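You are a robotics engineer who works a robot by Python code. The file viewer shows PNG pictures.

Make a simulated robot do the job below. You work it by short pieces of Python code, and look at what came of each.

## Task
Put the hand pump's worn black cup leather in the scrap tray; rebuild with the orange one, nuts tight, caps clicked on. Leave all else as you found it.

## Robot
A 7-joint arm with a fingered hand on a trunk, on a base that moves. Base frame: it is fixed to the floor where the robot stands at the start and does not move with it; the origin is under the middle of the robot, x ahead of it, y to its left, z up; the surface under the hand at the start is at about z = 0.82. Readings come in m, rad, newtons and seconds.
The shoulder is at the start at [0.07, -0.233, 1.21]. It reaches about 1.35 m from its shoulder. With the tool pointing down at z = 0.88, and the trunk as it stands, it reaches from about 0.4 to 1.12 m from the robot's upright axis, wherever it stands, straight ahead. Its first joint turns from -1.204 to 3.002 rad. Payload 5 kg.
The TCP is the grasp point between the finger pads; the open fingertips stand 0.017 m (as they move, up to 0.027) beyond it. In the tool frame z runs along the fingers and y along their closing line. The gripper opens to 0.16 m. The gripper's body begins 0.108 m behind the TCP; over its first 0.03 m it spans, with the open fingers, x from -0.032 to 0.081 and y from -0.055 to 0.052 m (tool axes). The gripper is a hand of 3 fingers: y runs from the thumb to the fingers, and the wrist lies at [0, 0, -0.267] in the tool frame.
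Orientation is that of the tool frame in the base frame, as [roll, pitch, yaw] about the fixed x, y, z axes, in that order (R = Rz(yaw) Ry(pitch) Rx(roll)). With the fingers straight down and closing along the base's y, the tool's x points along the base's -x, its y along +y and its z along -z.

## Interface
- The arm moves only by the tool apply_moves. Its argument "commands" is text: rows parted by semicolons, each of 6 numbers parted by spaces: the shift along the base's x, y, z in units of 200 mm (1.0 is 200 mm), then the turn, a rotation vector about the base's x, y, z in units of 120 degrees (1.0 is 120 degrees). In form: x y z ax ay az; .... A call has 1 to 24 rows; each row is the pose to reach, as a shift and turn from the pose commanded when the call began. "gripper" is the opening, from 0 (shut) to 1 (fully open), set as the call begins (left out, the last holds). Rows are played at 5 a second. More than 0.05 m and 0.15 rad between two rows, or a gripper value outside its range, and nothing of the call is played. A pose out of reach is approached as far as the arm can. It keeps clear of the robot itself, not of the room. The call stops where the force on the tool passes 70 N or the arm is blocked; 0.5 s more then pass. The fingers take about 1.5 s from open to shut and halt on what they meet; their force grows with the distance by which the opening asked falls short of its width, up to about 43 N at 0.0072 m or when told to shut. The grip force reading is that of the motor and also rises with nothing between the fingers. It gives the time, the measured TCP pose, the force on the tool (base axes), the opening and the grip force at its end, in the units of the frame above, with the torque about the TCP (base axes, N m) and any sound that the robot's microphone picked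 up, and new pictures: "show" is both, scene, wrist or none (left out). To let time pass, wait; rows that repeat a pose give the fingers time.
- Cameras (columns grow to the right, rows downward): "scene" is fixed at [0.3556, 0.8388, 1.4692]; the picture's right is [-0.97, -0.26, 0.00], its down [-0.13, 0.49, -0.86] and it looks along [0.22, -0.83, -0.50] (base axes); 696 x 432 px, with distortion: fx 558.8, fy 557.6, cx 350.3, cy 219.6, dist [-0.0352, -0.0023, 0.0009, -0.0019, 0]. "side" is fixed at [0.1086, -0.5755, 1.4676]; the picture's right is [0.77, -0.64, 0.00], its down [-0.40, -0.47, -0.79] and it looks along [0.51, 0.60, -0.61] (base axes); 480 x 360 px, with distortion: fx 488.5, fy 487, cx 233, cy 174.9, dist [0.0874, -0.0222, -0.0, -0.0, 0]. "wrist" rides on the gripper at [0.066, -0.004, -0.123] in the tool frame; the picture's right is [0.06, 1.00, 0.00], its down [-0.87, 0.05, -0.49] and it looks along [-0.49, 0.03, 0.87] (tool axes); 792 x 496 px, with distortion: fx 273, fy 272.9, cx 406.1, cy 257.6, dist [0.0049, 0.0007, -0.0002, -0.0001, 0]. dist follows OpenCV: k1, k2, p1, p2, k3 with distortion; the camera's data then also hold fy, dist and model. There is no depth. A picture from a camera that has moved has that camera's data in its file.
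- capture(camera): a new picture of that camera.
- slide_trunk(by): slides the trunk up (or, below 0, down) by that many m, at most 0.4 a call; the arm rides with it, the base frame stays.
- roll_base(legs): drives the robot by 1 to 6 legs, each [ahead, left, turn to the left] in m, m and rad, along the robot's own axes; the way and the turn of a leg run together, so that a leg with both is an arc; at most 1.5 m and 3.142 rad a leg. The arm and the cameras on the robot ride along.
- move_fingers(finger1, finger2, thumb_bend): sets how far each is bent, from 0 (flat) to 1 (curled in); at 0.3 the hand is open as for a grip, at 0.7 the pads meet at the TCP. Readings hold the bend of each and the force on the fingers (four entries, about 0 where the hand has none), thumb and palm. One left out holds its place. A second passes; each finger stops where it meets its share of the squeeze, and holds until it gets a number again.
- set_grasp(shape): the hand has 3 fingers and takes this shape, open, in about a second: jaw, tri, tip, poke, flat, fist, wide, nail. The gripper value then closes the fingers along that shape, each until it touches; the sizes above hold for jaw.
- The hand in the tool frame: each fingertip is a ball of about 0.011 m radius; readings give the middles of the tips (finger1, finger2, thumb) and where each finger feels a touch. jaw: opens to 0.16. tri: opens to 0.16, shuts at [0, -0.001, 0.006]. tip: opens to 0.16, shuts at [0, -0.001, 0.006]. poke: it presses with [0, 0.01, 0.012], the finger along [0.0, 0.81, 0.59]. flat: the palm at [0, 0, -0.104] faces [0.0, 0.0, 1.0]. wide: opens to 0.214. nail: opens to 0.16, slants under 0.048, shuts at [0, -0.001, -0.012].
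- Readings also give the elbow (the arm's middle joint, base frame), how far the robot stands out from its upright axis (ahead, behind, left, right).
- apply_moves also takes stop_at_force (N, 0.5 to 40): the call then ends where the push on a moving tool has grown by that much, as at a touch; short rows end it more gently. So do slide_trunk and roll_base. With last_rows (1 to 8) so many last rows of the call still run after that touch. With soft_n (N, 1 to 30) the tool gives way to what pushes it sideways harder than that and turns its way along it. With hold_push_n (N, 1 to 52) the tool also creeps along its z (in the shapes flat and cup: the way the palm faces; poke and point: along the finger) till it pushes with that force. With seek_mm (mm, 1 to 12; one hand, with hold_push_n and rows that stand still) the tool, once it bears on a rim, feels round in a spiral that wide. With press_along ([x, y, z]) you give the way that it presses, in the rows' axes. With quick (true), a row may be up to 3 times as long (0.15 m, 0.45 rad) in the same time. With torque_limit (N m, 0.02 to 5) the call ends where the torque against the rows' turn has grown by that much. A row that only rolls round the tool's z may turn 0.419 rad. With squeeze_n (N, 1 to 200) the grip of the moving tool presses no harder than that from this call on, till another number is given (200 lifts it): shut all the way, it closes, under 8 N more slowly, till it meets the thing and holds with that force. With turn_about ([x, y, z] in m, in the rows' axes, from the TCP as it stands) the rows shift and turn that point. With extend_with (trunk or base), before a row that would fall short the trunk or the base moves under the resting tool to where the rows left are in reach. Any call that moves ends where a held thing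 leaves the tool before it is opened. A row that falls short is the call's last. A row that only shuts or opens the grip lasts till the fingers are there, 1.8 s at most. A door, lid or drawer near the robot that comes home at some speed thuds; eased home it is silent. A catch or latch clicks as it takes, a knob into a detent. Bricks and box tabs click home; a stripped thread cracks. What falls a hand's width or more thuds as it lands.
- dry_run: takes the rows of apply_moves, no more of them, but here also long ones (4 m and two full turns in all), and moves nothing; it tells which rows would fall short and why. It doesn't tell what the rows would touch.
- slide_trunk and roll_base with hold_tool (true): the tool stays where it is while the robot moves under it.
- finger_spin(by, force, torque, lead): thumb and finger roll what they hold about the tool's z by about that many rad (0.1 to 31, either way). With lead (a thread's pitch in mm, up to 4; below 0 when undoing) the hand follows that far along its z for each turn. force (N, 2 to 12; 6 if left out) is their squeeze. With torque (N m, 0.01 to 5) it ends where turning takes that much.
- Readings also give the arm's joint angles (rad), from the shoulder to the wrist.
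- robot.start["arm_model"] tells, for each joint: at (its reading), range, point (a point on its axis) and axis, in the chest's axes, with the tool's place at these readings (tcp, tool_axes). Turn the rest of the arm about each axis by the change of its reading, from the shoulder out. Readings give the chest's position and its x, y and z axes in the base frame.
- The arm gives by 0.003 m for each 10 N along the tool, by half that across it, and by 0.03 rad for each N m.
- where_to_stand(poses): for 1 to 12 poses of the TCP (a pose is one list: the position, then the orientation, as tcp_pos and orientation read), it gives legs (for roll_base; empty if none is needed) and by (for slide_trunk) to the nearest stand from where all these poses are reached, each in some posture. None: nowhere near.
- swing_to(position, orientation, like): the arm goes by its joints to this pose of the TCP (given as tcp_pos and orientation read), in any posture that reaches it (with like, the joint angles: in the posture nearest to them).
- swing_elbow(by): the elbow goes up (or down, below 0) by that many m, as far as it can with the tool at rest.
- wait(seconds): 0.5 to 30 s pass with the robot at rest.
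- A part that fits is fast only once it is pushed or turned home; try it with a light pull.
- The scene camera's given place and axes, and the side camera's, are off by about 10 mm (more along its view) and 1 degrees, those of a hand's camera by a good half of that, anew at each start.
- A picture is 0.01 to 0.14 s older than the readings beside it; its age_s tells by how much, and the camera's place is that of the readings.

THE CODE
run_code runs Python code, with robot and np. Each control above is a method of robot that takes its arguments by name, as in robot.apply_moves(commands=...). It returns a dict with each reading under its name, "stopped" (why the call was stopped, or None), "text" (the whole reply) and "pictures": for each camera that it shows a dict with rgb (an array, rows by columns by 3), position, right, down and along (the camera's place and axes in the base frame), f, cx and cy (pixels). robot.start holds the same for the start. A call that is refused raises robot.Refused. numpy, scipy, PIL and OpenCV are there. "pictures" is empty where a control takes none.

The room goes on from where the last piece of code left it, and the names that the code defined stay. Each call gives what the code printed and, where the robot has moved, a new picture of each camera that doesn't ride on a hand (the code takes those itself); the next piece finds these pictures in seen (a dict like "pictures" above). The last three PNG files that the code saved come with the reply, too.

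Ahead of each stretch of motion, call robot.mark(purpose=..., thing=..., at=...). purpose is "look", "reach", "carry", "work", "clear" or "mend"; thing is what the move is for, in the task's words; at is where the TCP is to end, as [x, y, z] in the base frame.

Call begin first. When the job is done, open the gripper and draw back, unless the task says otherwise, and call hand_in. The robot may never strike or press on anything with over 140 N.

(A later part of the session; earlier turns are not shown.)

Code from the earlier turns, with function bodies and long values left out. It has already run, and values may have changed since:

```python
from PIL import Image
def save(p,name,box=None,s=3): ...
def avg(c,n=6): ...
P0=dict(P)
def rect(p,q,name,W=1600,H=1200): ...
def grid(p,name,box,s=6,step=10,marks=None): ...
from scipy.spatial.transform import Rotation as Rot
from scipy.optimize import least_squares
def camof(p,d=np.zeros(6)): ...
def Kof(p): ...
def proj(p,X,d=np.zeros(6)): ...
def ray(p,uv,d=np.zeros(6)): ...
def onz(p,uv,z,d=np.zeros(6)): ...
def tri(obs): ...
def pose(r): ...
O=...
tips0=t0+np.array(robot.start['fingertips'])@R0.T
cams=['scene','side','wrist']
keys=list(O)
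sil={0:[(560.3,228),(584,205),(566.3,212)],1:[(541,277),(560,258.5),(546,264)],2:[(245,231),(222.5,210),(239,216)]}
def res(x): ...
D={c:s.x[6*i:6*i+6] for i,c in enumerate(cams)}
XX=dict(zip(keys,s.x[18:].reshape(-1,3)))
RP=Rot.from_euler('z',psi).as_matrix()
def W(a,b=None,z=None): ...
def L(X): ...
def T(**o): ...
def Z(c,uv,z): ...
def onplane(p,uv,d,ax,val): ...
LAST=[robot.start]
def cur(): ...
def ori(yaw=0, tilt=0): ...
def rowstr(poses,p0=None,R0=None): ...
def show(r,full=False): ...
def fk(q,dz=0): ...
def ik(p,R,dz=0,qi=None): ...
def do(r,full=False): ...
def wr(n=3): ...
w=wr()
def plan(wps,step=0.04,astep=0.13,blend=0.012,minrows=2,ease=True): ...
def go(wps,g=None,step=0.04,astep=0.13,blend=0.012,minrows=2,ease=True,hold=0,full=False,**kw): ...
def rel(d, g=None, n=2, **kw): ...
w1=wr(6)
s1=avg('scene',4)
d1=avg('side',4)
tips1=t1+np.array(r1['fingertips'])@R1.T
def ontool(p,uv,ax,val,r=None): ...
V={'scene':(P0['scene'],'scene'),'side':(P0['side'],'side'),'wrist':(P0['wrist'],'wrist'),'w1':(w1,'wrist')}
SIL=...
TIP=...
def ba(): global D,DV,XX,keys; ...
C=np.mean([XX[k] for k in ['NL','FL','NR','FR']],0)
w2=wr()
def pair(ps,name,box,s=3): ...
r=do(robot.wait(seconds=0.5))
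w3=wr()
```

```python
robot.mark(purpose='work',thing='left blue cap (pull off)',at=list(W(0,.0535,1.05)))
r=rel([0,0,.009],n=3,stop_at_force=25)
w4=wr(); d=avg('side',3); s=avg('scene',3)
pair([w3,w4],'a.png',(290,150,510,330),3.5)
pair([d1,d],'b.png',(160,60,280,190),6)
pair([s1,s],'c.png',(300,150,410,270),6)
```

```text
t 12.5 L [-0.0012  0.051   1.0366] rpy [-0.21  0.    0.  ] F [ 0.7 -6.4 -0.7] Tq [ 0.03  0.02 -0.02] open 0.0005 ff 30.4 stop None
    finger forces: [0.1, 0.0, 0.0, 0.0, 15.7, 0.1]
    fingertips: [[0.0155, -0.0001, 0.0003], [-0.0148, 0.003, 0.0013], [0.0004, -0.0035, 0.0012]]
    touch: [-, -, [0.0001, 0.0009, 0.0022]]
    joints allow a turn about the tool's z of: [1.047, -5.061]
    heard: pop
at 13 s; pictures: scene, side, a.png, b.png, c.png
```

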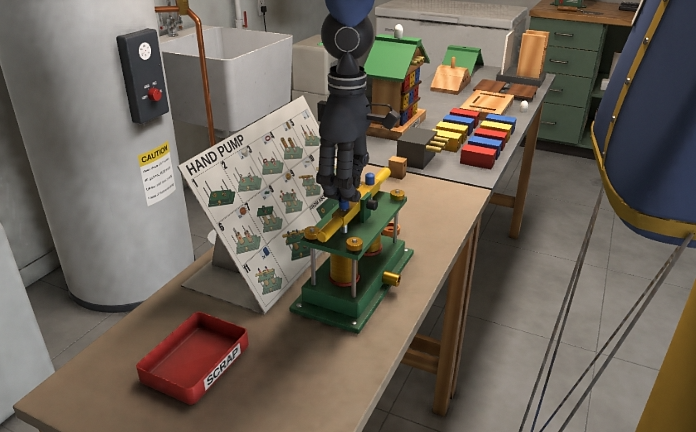

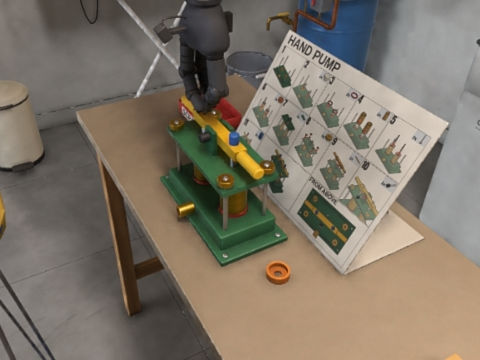

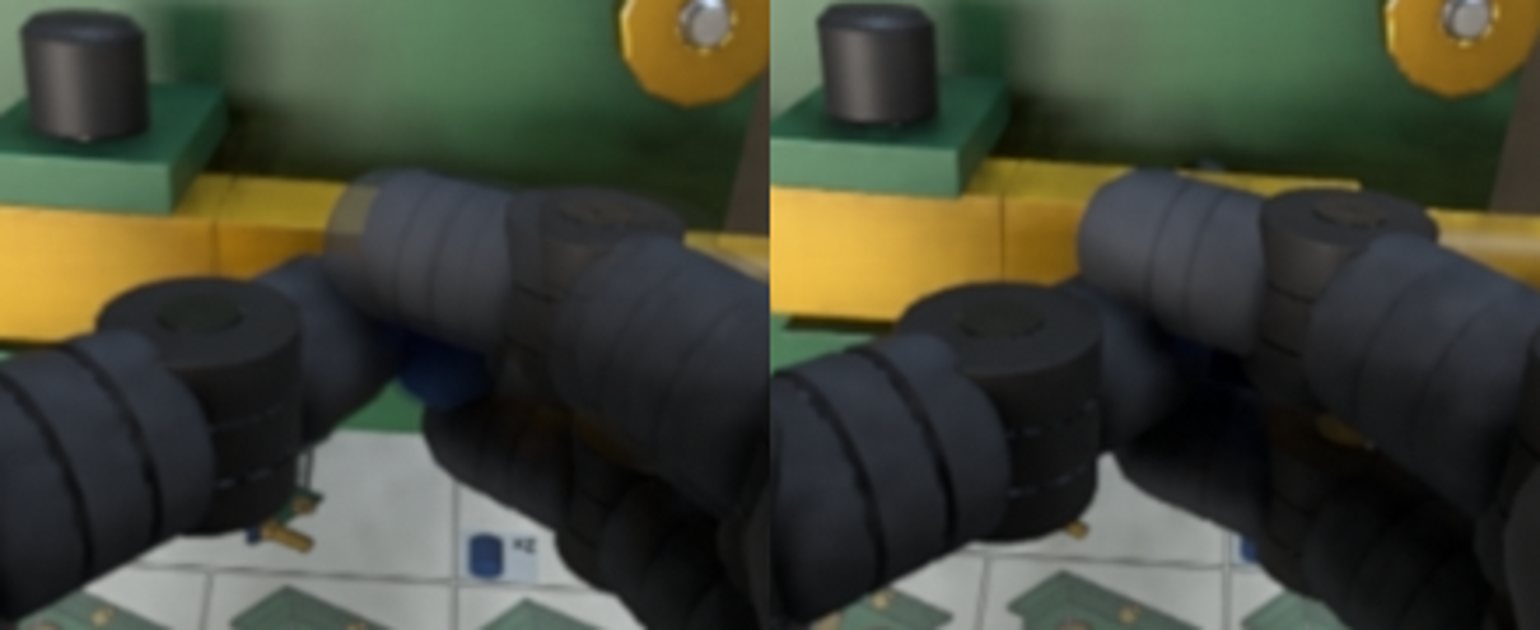

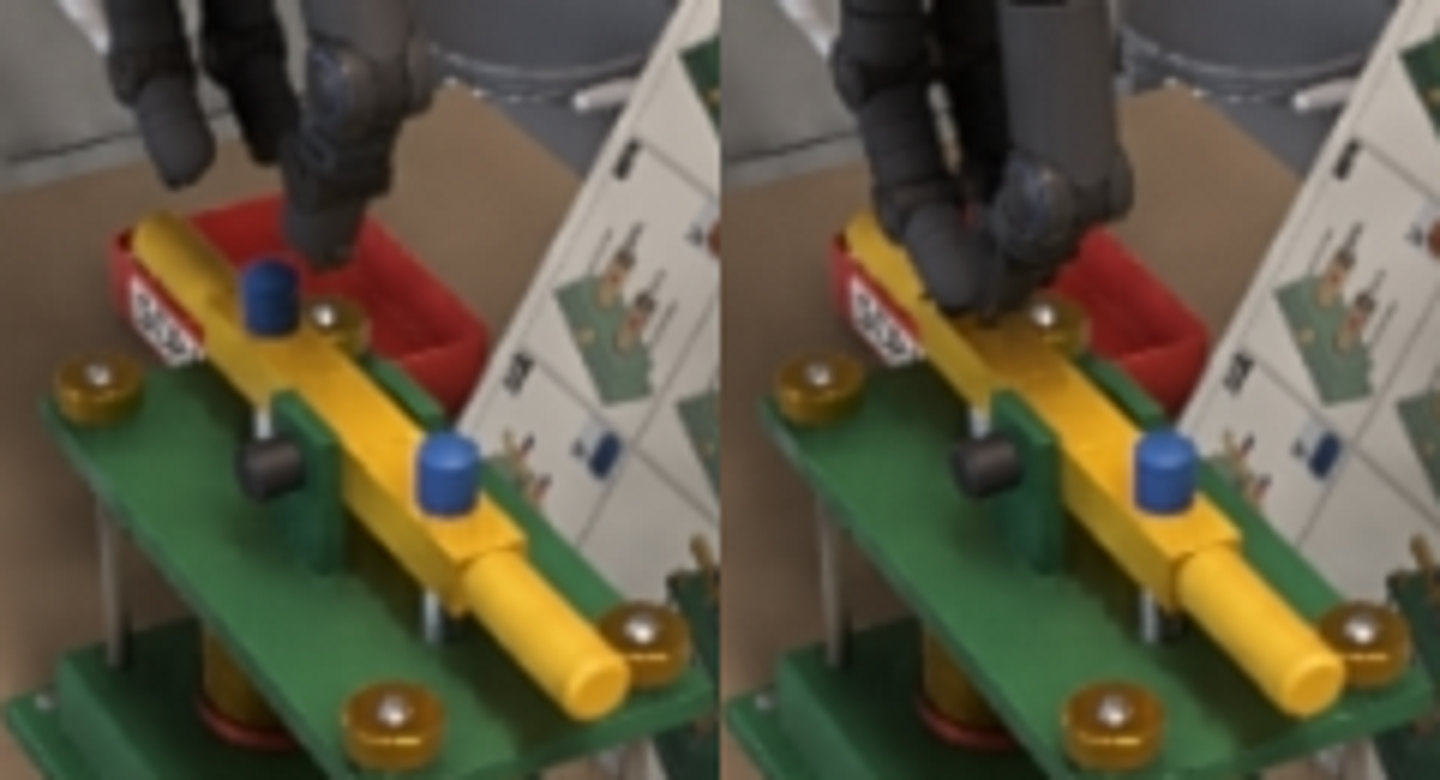

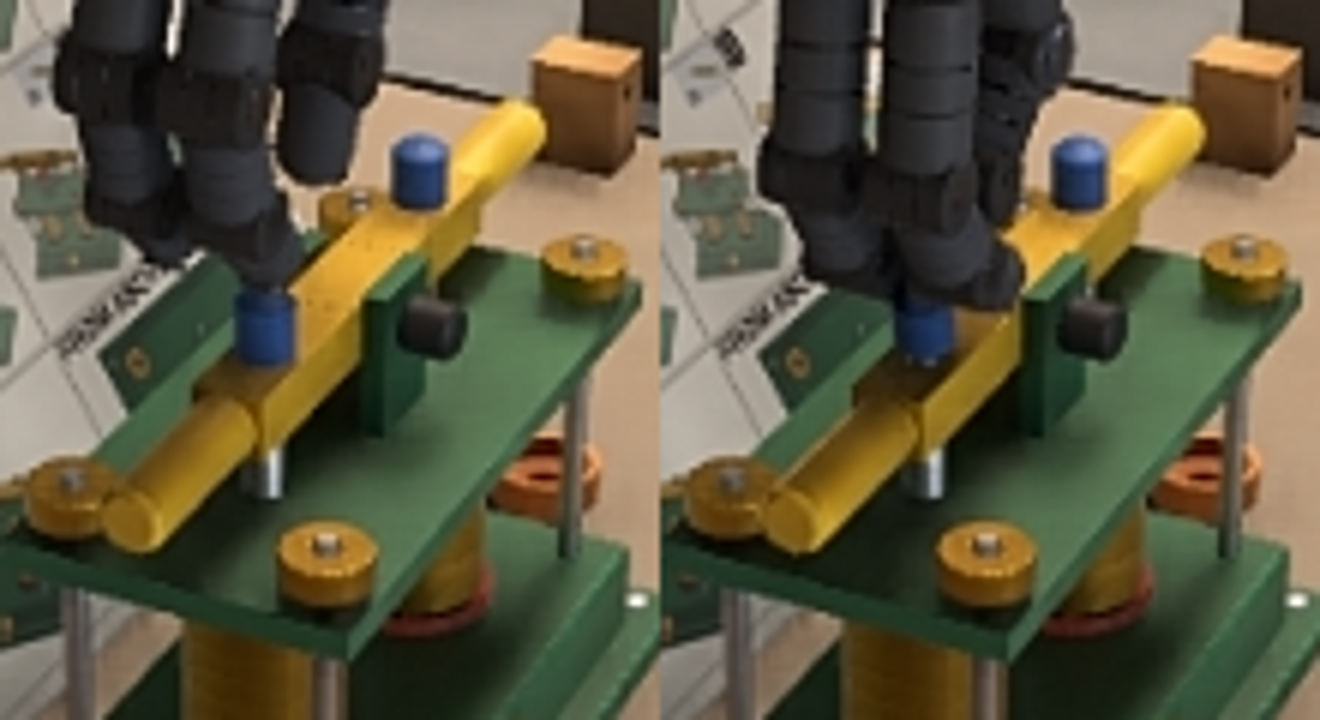

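```python
robot.mark(purpose='mend',thing='left blue cap (grip anew)',at=list(W(0,.0545,1.029)))
p,R=cur()
rows=[(p,R)]*4+plan([(W(0,.0545,1.0292),ori())],step=0.005)
r=do(robot.apply_moves(commands=rowstr(rows),gripper=0.03/0.16))
w5=wr(); pair([w2,w5],'a.png',(290,150,510,330),3.5)
s=avg('scene',3); pair([s1,s],'c.png',(300,150,410,270),6)
```

```text
t 15.8 L [0.0012 0.0427 1.0414] rpy [0.21 0.17 0.17] F [ -0.4 -52.9  37.8] Tq [0.37 0.25 0.02] open 0.028 ff 0.0 stop None
    finger forces: [53.8, 41.0, 0.0, 0.0, 0.0, 0.1]
    fingertips: [[0.0149, 0.0139, 0.0016], [-0.0143, 0.0192, 0.0046], [0.0, -0.0267, 0.0043]]
    touch: [[0.0082, 0.0207, 0.0042], [-0.0072, 0.0236, 0.0061], -]
    joints allow a turn about the tool's z of: [1.047, -5.061]
at 17 s; pictures: scene, side, a.png, c.png
```

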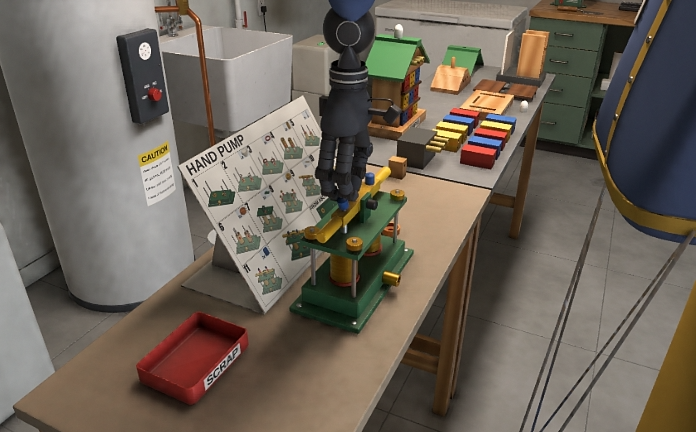

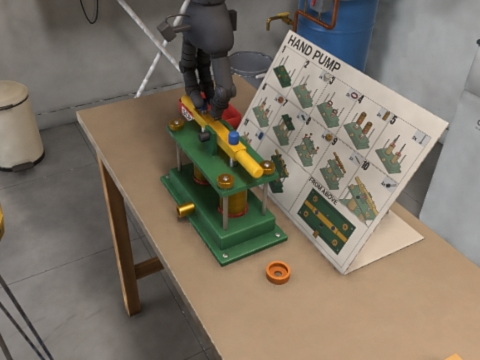

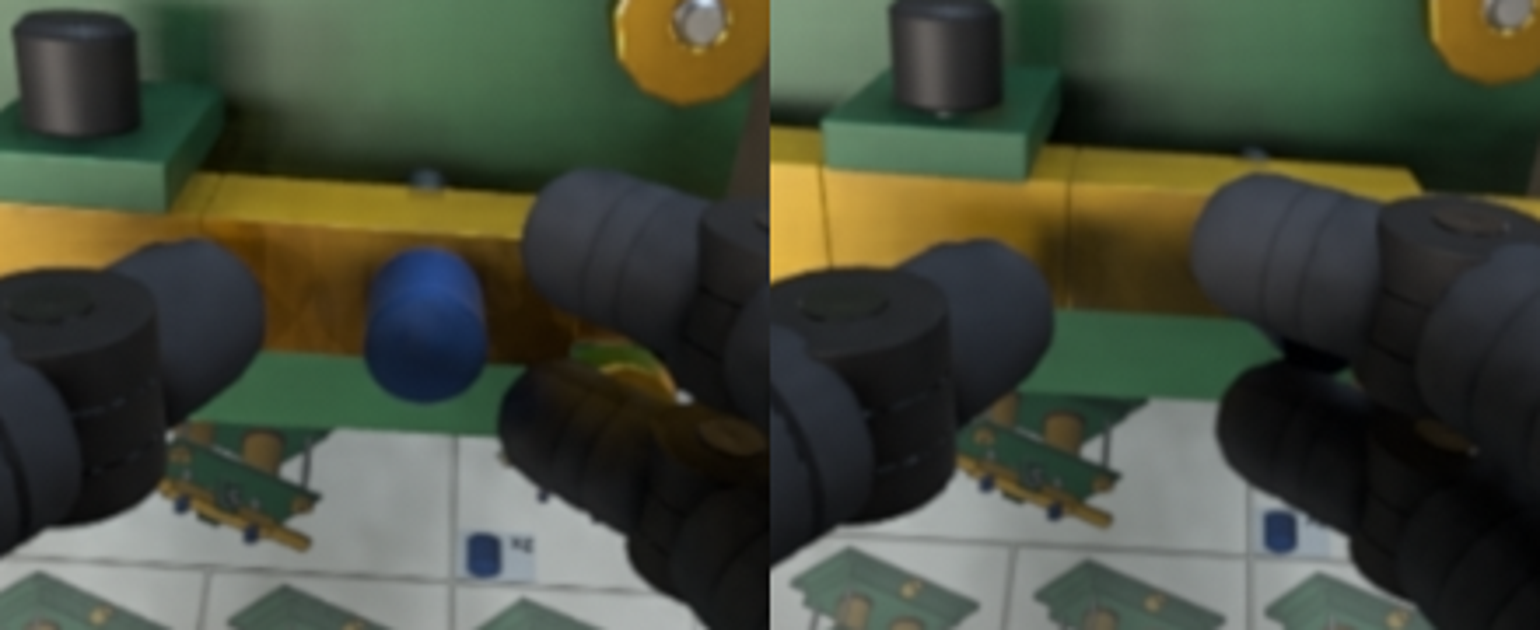

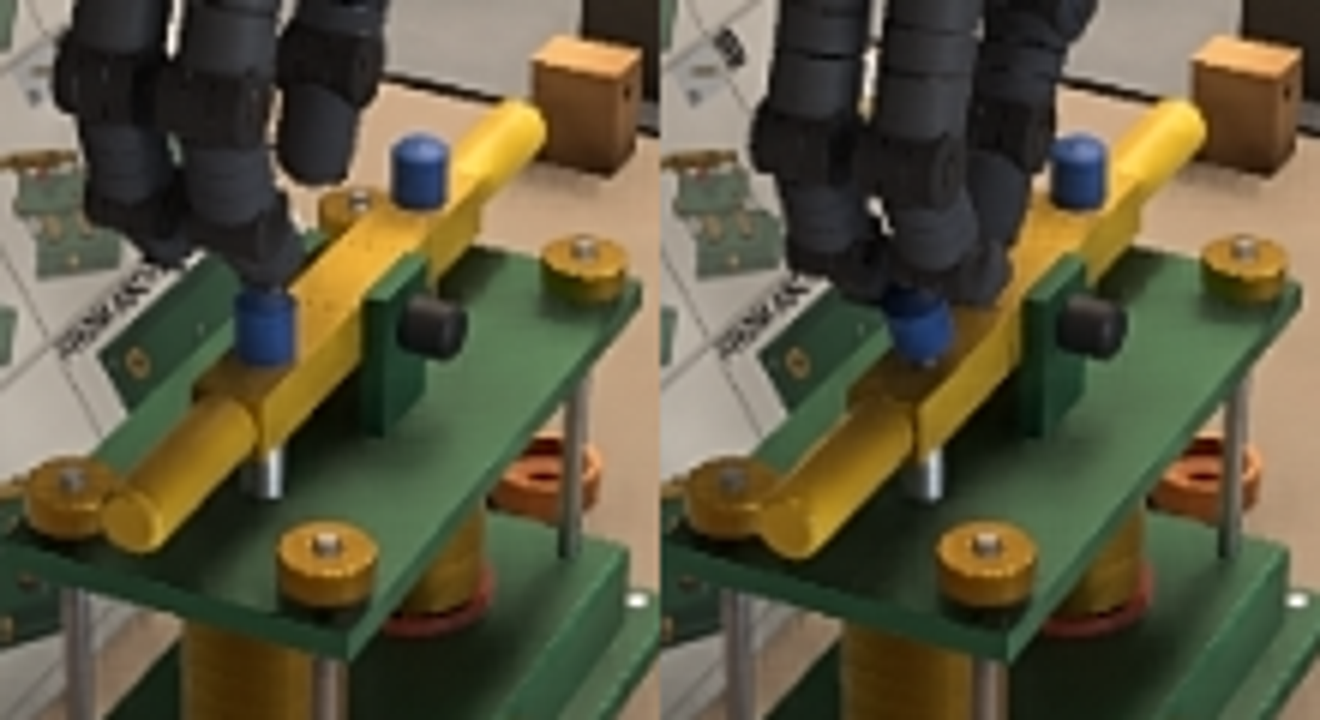

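```python
s=avg('scene',8);d=avg('side',8);w5=wr(8)
def gam(p,g=0.55):
    p=dict(p);p['rgb']=(255*(p['rgb']/255.)**g).astype(np.uint8);return p
t,R=cur();tp=t+np.array(LAST[0]['fingertips'])@R.T
rod=np.array([W(0,.055,z) for z in [1.0105,1.02,1.029]])
grid(gam(s),'a.png',(315,170,375,235),16,marks=proj(s,np.r_[tp,rod],D['scene']))
grid(gam(d),'b.png',(180,80,240,140),16,marks=proj(d,np.r_[tp,rod],D['side']))
grid(gam(w5,.4),'c.png',(380,180,500,300),8,marks=proj(w5,np.r_[tp,rod],D['wrist']))
print(L(tp))
```

```text
[[-0.0137  0.0566  1.0399]
 [ 0.0155  0.062   1.0368]
 [ 0.0013  0.016   1.037 ]]
at 17 s; pictures: a.png, b.png, c.png
```

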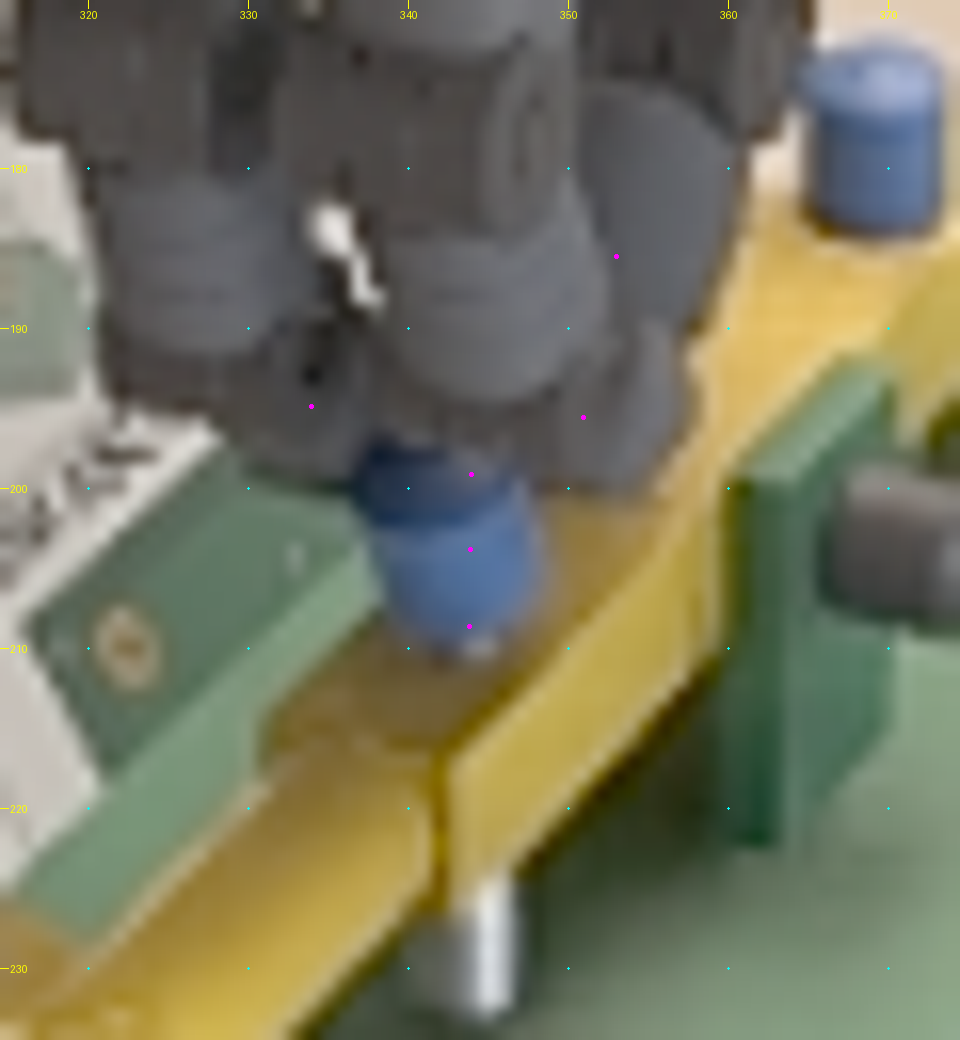

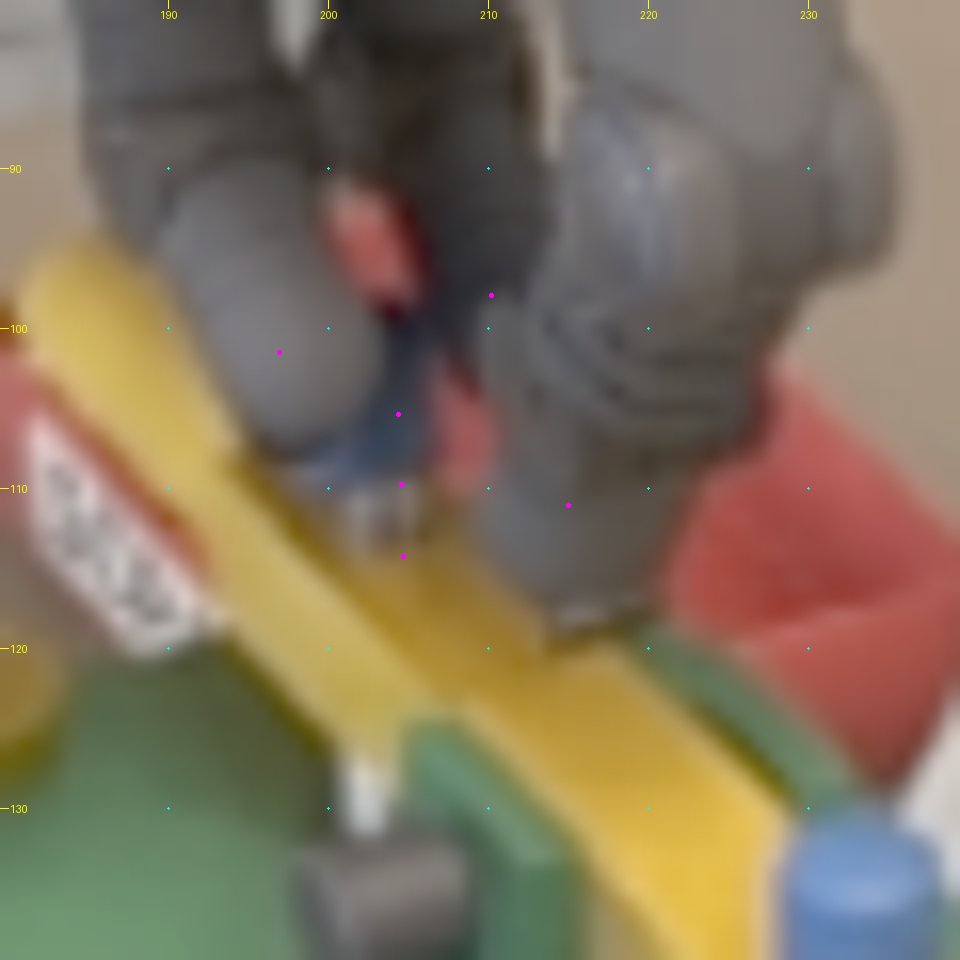

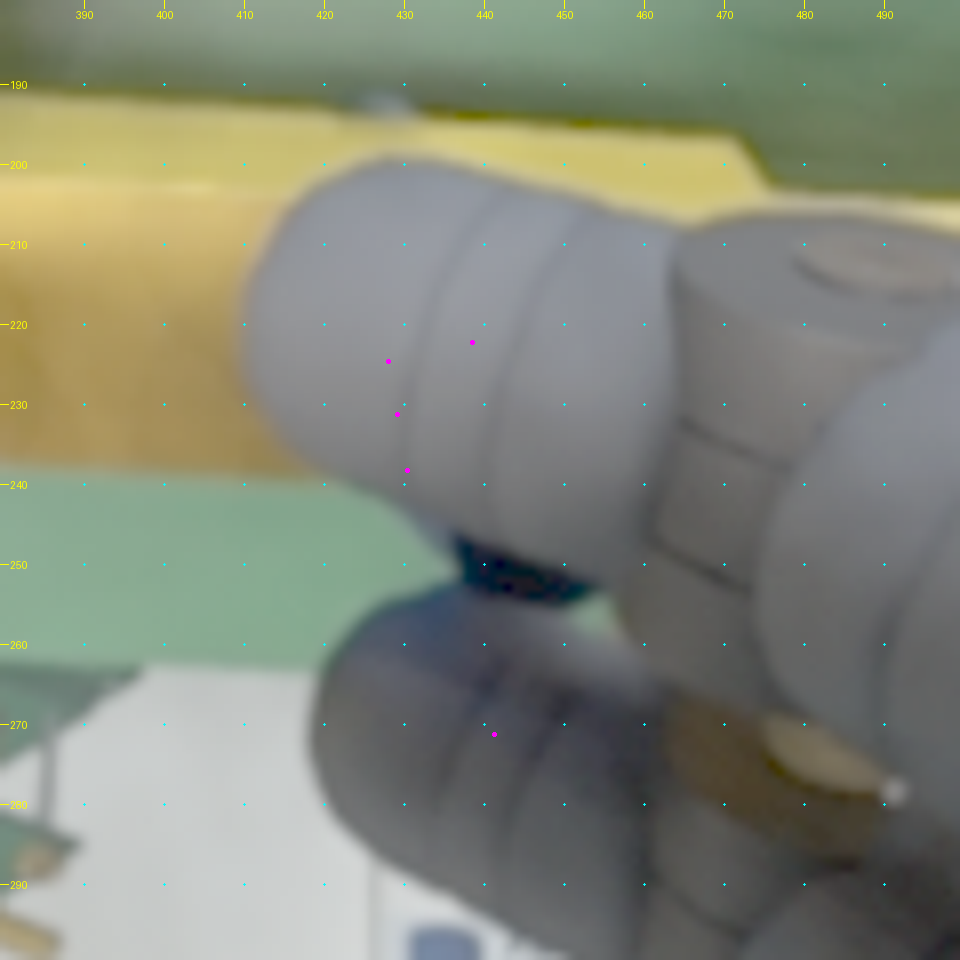

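```python
KEY='fingertips at the last pose, as now bent (base frame)'
def drytips(d=(0,0,0),rv=(0,0,0)):
    return np.array(robot.dry_run(commands=' '.join('%.6f'%v for v in np.r_[np.array(d)/0.2,np.array(rv)/np.radians(120)]))[KEY])
t,R=cur();ft=np.array(LAST[0]['fingertips'])
dt=drytips();print(L(dt), L(np.mean(dt-ft@R.T,0)))
```

```text
[[-0.0146  0.0705  1.027 ]
 [ 0.0156  0.0773  1.024 ]
 [ 0.0003  0.0296  1.024 ]] [0.0006 0.057  1.0285]
at 17 s; pictures: scene, side
```

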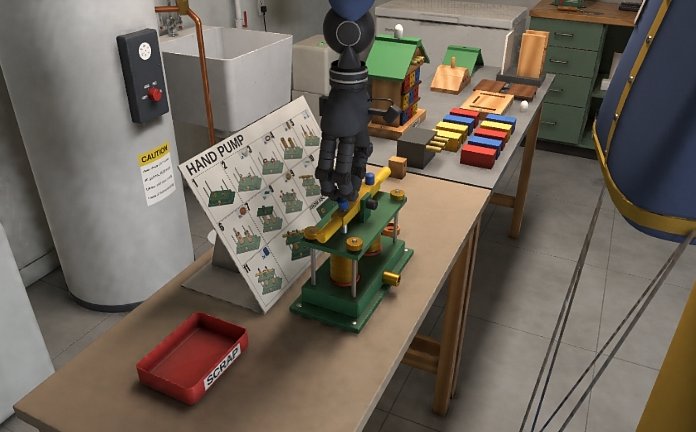

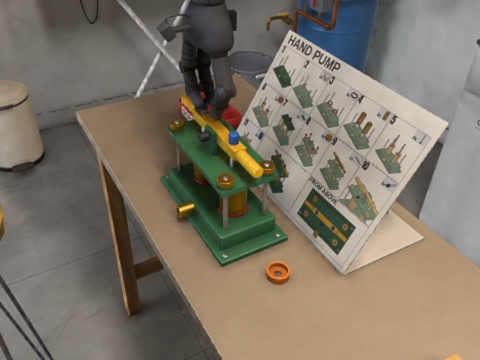

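```python
def cmdpos(n=8):
    rs=np.random.RandomState(1);A=[];b=[]
    for k in range(n):
        rv=rs.randn(3);rv*=(1.5+rs.rand())/np.linalg.norm(rv)*(k>0);d=rs.uniform(-.001,.001,3);Rk=Rot.from_rotvec(rv).as_matrix()
        T_=drytips(d,rv)
        for j in range(3):
            M=np.zeros((3,12));M[:,:3]=np.eye(3);M[:,3+3*j:6+3*j]=Rk;A.append(M);b.append(T_[j]-d)
    x,res_,_,_=np.linalg.lstsq(np.vstack(A),np.concatenate(b),rcond=None)
    return x[:3],x[3:].reshape(3,3),res_
pc,tt,rs_=cmdpos();print(L(pc),tt@ori(),rs_)
CMD=[pc,ori()]
def cur(): return CMD[0].copy(),CMD[1].copy()
def meas(): return pose(LAST[0])
def sync(rot=False):
    CMD[0]=cmdpos()[0]
    if rot: CMD[1]=meas()[1]
def play(rows,g=None,full=False,**kw):
    if g is not None: kw['gripper']=float(np.clip(g/0.16,0,1))
    turn=Rot.from_matrix(rows[-1][1]@CMD[1].T).magnitude()>0.004
    r=do(robot.apply_moves(commands=rowstr(rows),**kw),full)
    if r['stopped'] or any(k in kw for k in ['hold_push_n','soft_n','seek_mm']):
        CMD[1]=rows[-1][1]; sync(turn and bool(r['stopped']) or 'soft_n' in kw); print('    cmd',L(CMD[0]))
    else: CMD[0]=np.array(rows[-1][0]);CMD[1]=rows[-1][1]
    return r
def go(wps,g=None,step=0.04,astep=0.13,blend=0.012,minrows=2,ease=True,hold=0,pre=0,**kw):
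    rows=[cur()]*pre+plan(wps,step,astep,blend,minrows,ease);rows+= [rows[-1]]*hold
    while rows:
        ch,rows=rows[:24],rows[24:]
        r=play(ch,g,**kw); g=None
        if r['stopped']: break
    return r
def rel(d,g=None,n=2,hold=0,**kw):
    p,R=cur();d=RP@np.array(d,float)
    return play([(p+d*(i+1)/n,R) for i in range(n)]+[(p+d,R)]*hold,g,**kw)
if abs(L(pc)[1]-0.057)<0.002 and abs(pc[2]-1.0285)<0.002:
    r=go([(W(0.0005,.040,1.0375),None),(W(0.0005,.031,1.040),None),(W(0.0005,.020,1.041),None)],step=0.005,blend=0.002)
    s=avg('scene',4);d=avg('side',4);w5=wr(4)
    grid(gam(s),'a.png',(315,170,375,235),12)
    grid(gam(d),'b.png',(180,80,240,140),12)
    grid(gam(w5,.6),'c.png',(330,150,560,330),5)
```

```text
[0.0002 0.0565 1.0289] [[ 0.0151  0.0141  0.0021]
 [-0.015   0.021   0.0051]
 [ 0.0001 -0.027   0.0051]] [0.]
t 19.5 L [0.0001 0.019  1.0458] rpy [0.72 0.17 0.29] F [ 0.3 -9.9  9.1] Tq [0.33 0.04 0.07] open 0.0358 ff 0.1 stop None
    finger forces: [13.3, 4.3, 0.0, 0.1, 0.0, 0.0]
    fingertips: [[0.015, 0.0358, 0.0082], [-0.0154, 0.0401, 0.0101], [0.0, -0.0267, 0.0043]]
    touch: [[0.0087, 0.0439, 0.0105], [-0.0054, 0.0439, 0.0102], -]
    joints allow a turn about the tool's z of: [1.047, -5.061]
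at 20 s; pictures: scene, side, a.png, b.png, c.png
```

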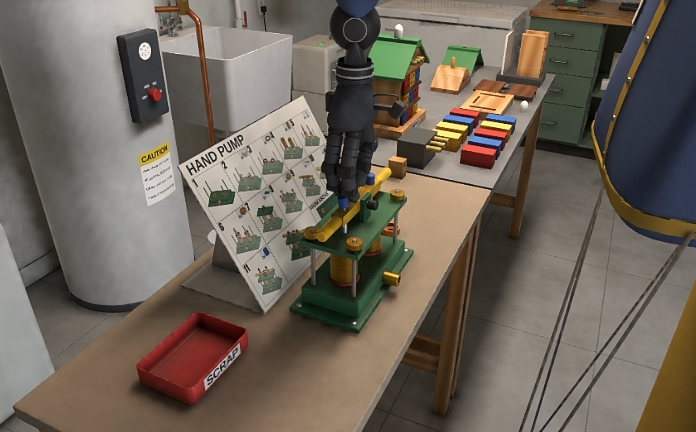

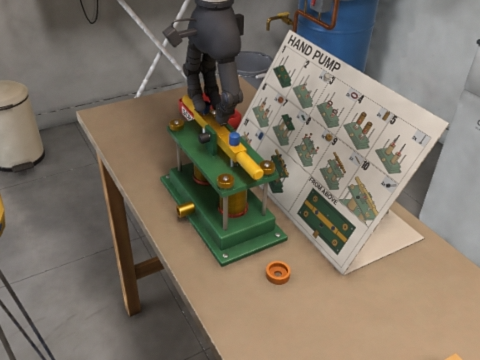

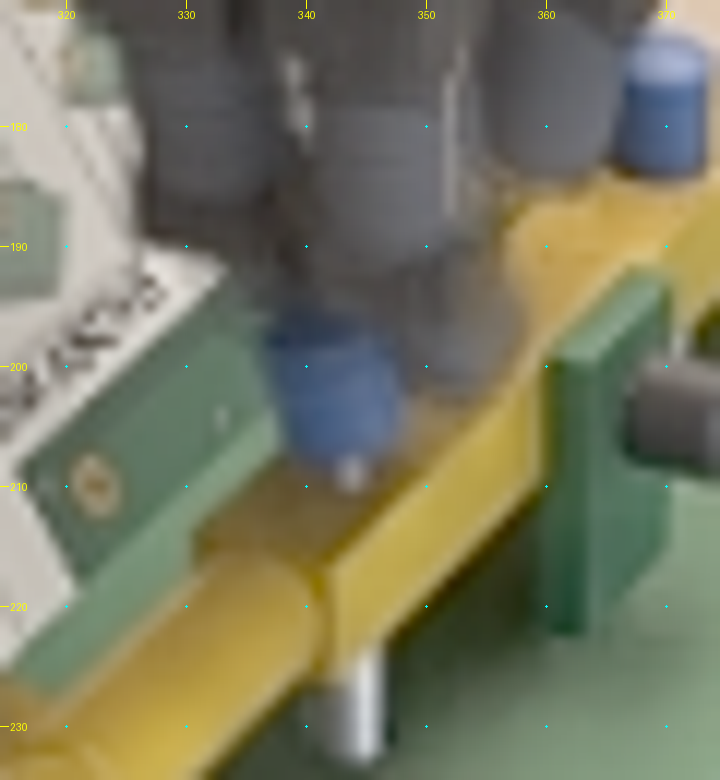

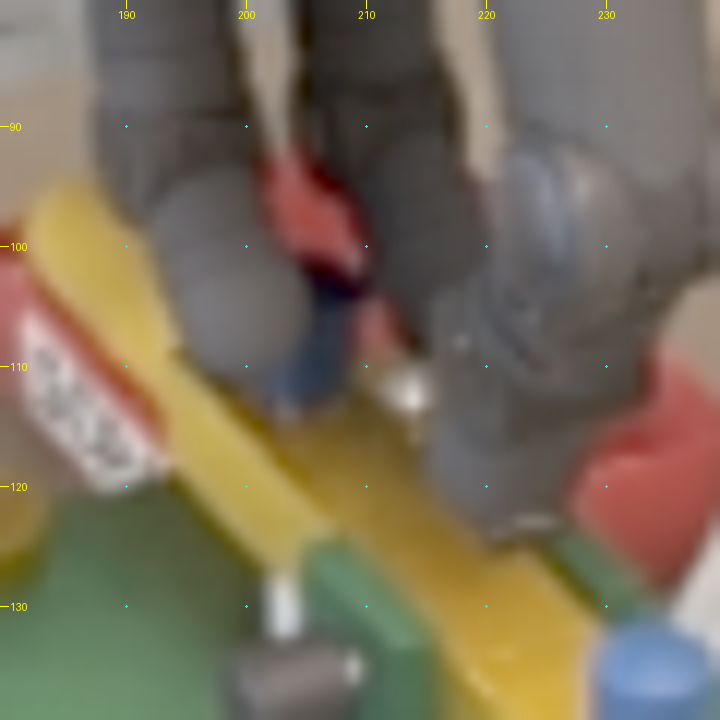

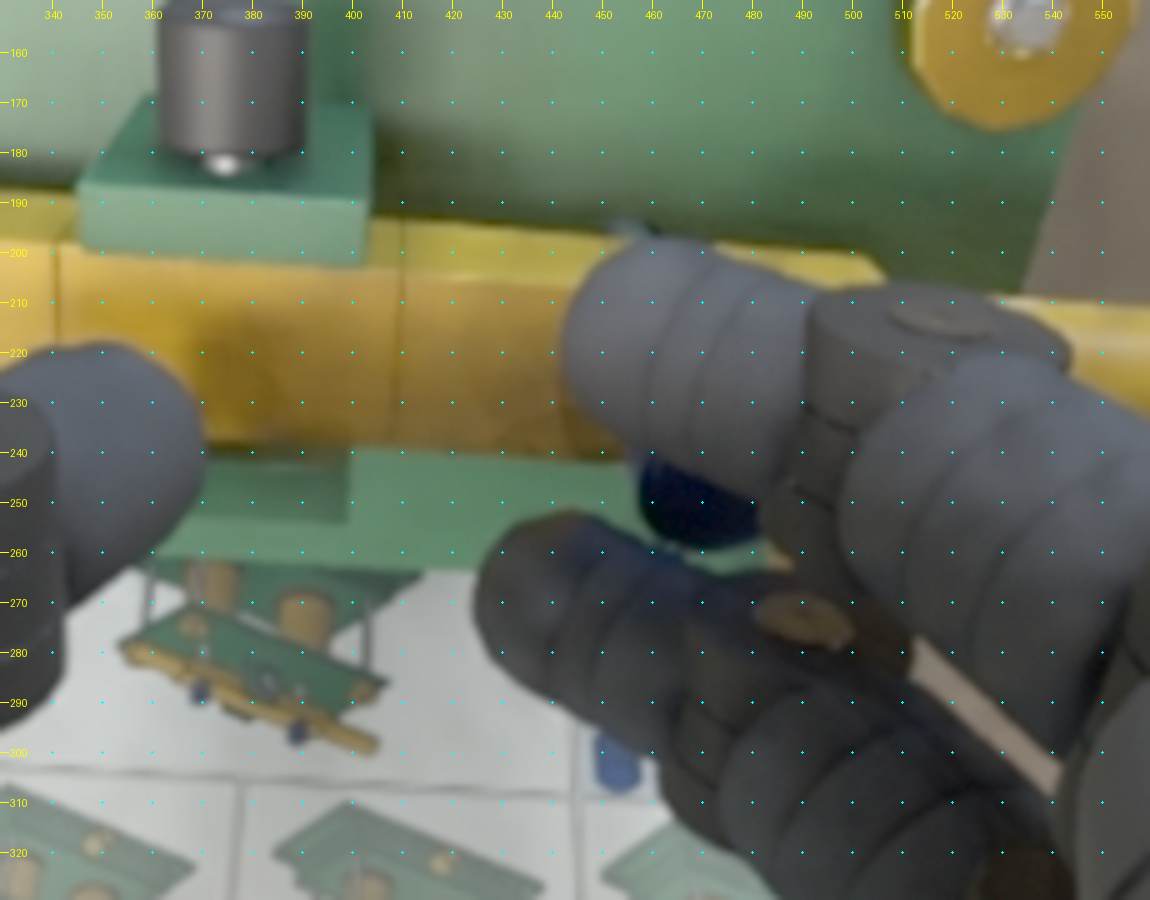

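```python
r=do(robot.wait(seconds=1.0))
def look3(sb=(315,170,375,235),db=(180,80,240,140),wb=(330,150,560,330),n=4):
    global s,d,w
    s=avg('scene',n);d=avg('side',n);w=wr(n)
    grid(gam(s,.7),'a.png',sb,max(2,int(800/(sb[2]-sb[0]))))
    grid(gam(d,.7),'b.png',db,max(2,int(800/(db[2]-db[0]))))
    grid(gam(w,.7),'c.png',wb,max(2,int(1200/(wb[2]-wb[0]))))
look3()
```

```text
t 21.4 L [0.0016 0.0202 1.0415] rpy [0.21 0.23 0.17] F [-0.1 -0.  -0.3] Tq [-0.    0.02  0.  ] open 0.0294 ff 0.0 stop None
    mean force: [0.13, 0.06, -0.22]
    finger forces: [0.1, 0.1, 0.1, 0.0, 0.1, 0.0]
    fingertips: [[0.0148, 0.0258, 0.006], [-0.0143, 0.0262, 0.0062], [0.0, -0.0267, 0.0043]]
at 21 s; pictures: scene, side, a.png, b.png, c.png
```

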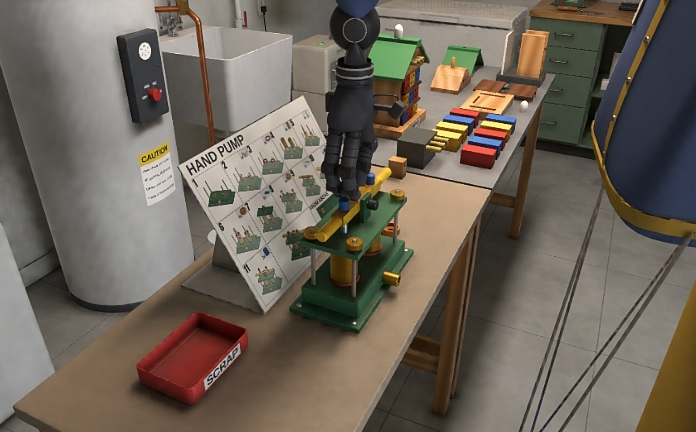

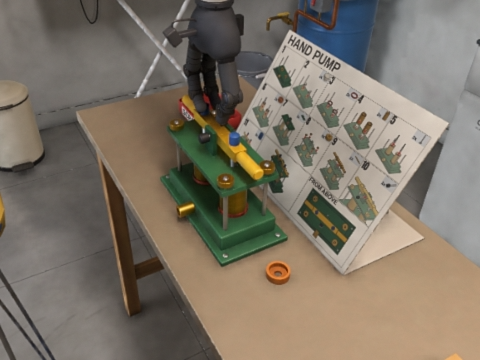

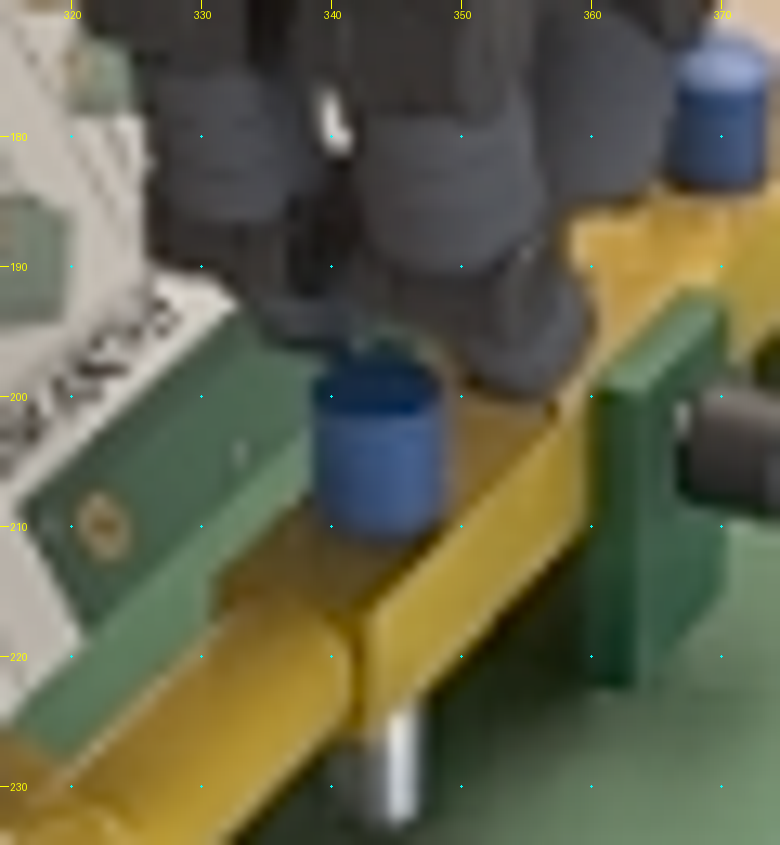

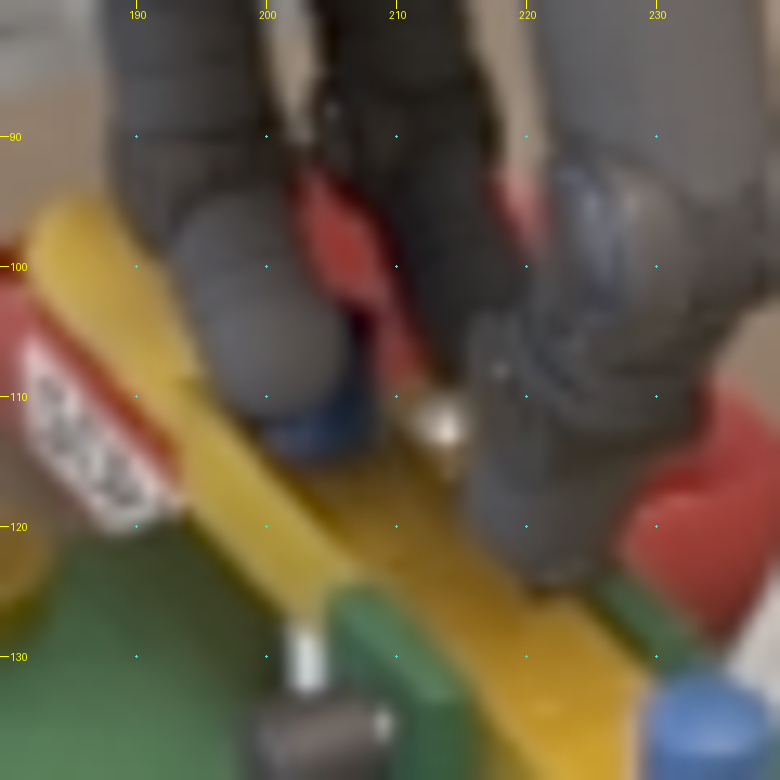

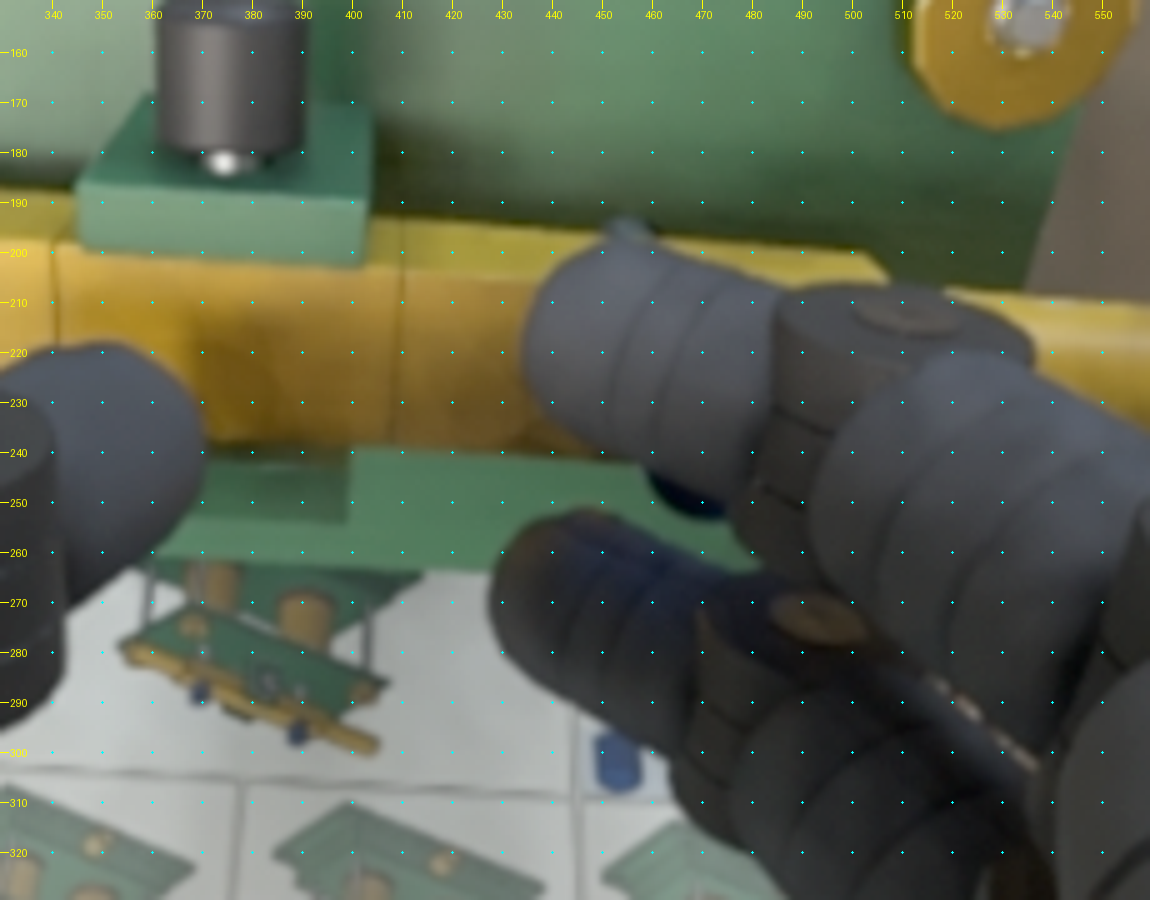

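```python
r=go([(W(0,.024,1.051),ori()),(W(0,.054,1.051),None),(W(0,.054,1.0305),None)],step=0.014,blend=0.004,stop_at_force=5)
w=wr(4); grid(gam(w,.7),'c.png',(330,170,500,310),7,marks=proj(w,[W(0,.055,1.0105),W(0,.055,1.0288)],D['wrist']))
```

```text
t 24.1 L [0.0006 0.0534 1.0301] rpy [0.21 0.23 0.17] F [ 0.6 -1.1  0.3] Tq [-0.    0.01 -0.01] open 0.0294 ff 0.0 stop None
    finger forces: [0.0, 0.0, 0.1, 0.0, 0.0, 0.0]
    fingertips: [[0.0148, 0.0258, 0.006], [-0.0143, 0.0262, 0.0062], [0.0, -0.0267, 0.0043]]
    joints allow a turn about the tool's z of: [1.047, -5.061]
at 24 s; pictures: scene, side, c.png
```

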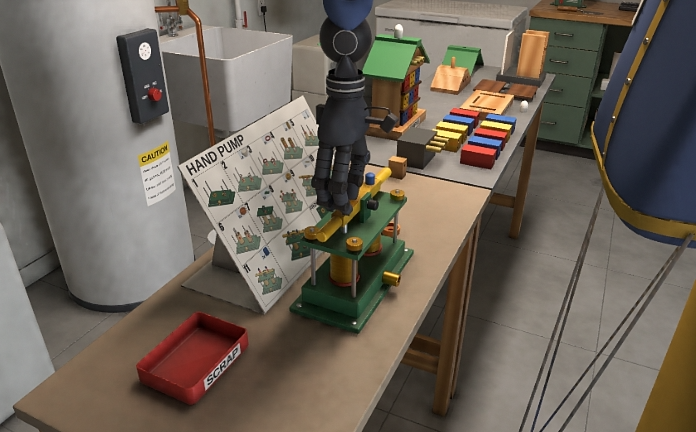

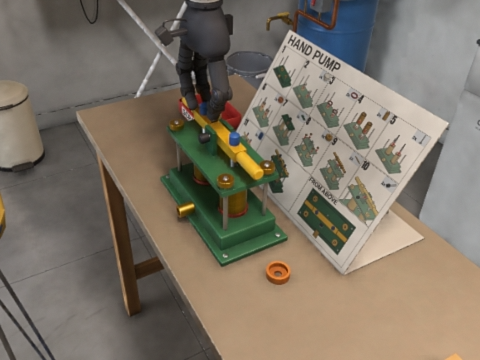

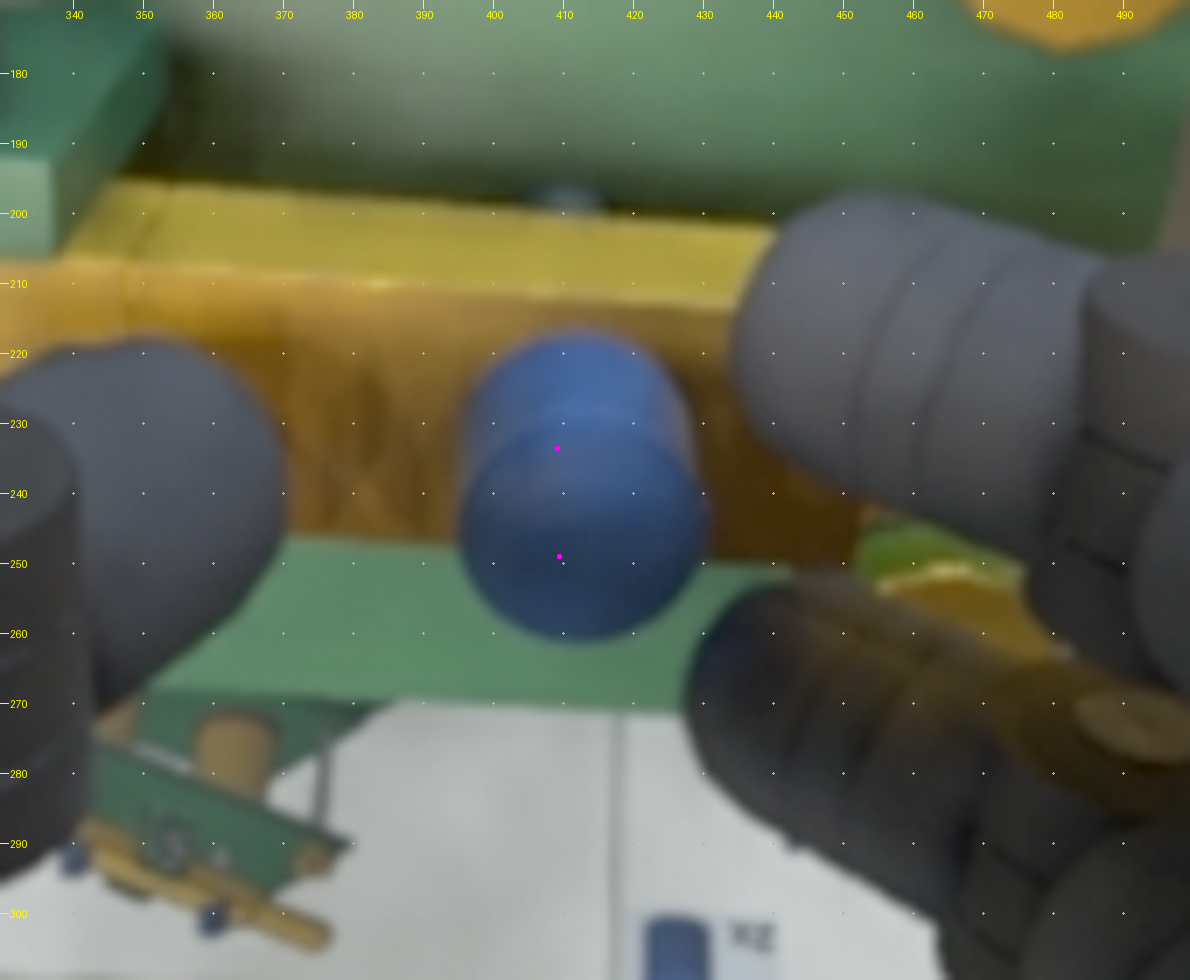

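```python
r=rel([0,.0005,0],g=0.002,n=1,hold=7,squeeze_n=6)
r=do(robot.wait(seconds=0.6))
w=wr(3); grid(gam(w,.7),'c.png',(330,170,500,310),6)
```

```text
t 26.9 L [-0.0003  0.0546  1.0299] rpy [0.21 0.23 0.17] F [-0.2 -1.2  0.7] Tq [-0.01  0.03  0.01] open 0.0046 ff 4.1 stop None
    mean force: [-0.13, -0.2, 0.28]
    finger forces: [2.0, 2.9, 0.0, 0.1, 4.7, 0.1]
    fingertips: [[0.0151, 0.0152, 0.0051], [-0.0145, 0.0125, 0.0072], [-0.0003, -0.0132, 0.0054]]
    touch: [[0.0086, 0.0098, 0.0055], [-0.0074, 0.008, 0.0064], [0.0005, -0.0041, 0.0045]]
    joints allow a turn about the tool's z of: [1.047, -5.061]
t 27.4 L [-0.0003  0.0546  1.0299] rpy [0.21 0.23 0.17] F [0.6 0.1 0.5] Tq [-0.02  0.06 -0.02] open 0.0046 ff 4.5 stop None
    mean force: [-0.1, -0.02, 0.25]
    finger forces: [2.0, 2.9, 0.1, 0.0, 4.8, 0.1]
    fingertips: [[0.0151, 0.0152, 0.0051], [-0.0145, 0.0125, 0.0072], [-0.0003, -0.0132, 0.0054]]
    touch: [[0.0076, 0.0092, 0.0048], [-0.0083, 0.0082, 0.0057], [-0.0006, -0.0035, 0.0037]]
at 27 s; pictures: scene, side, c.png
```

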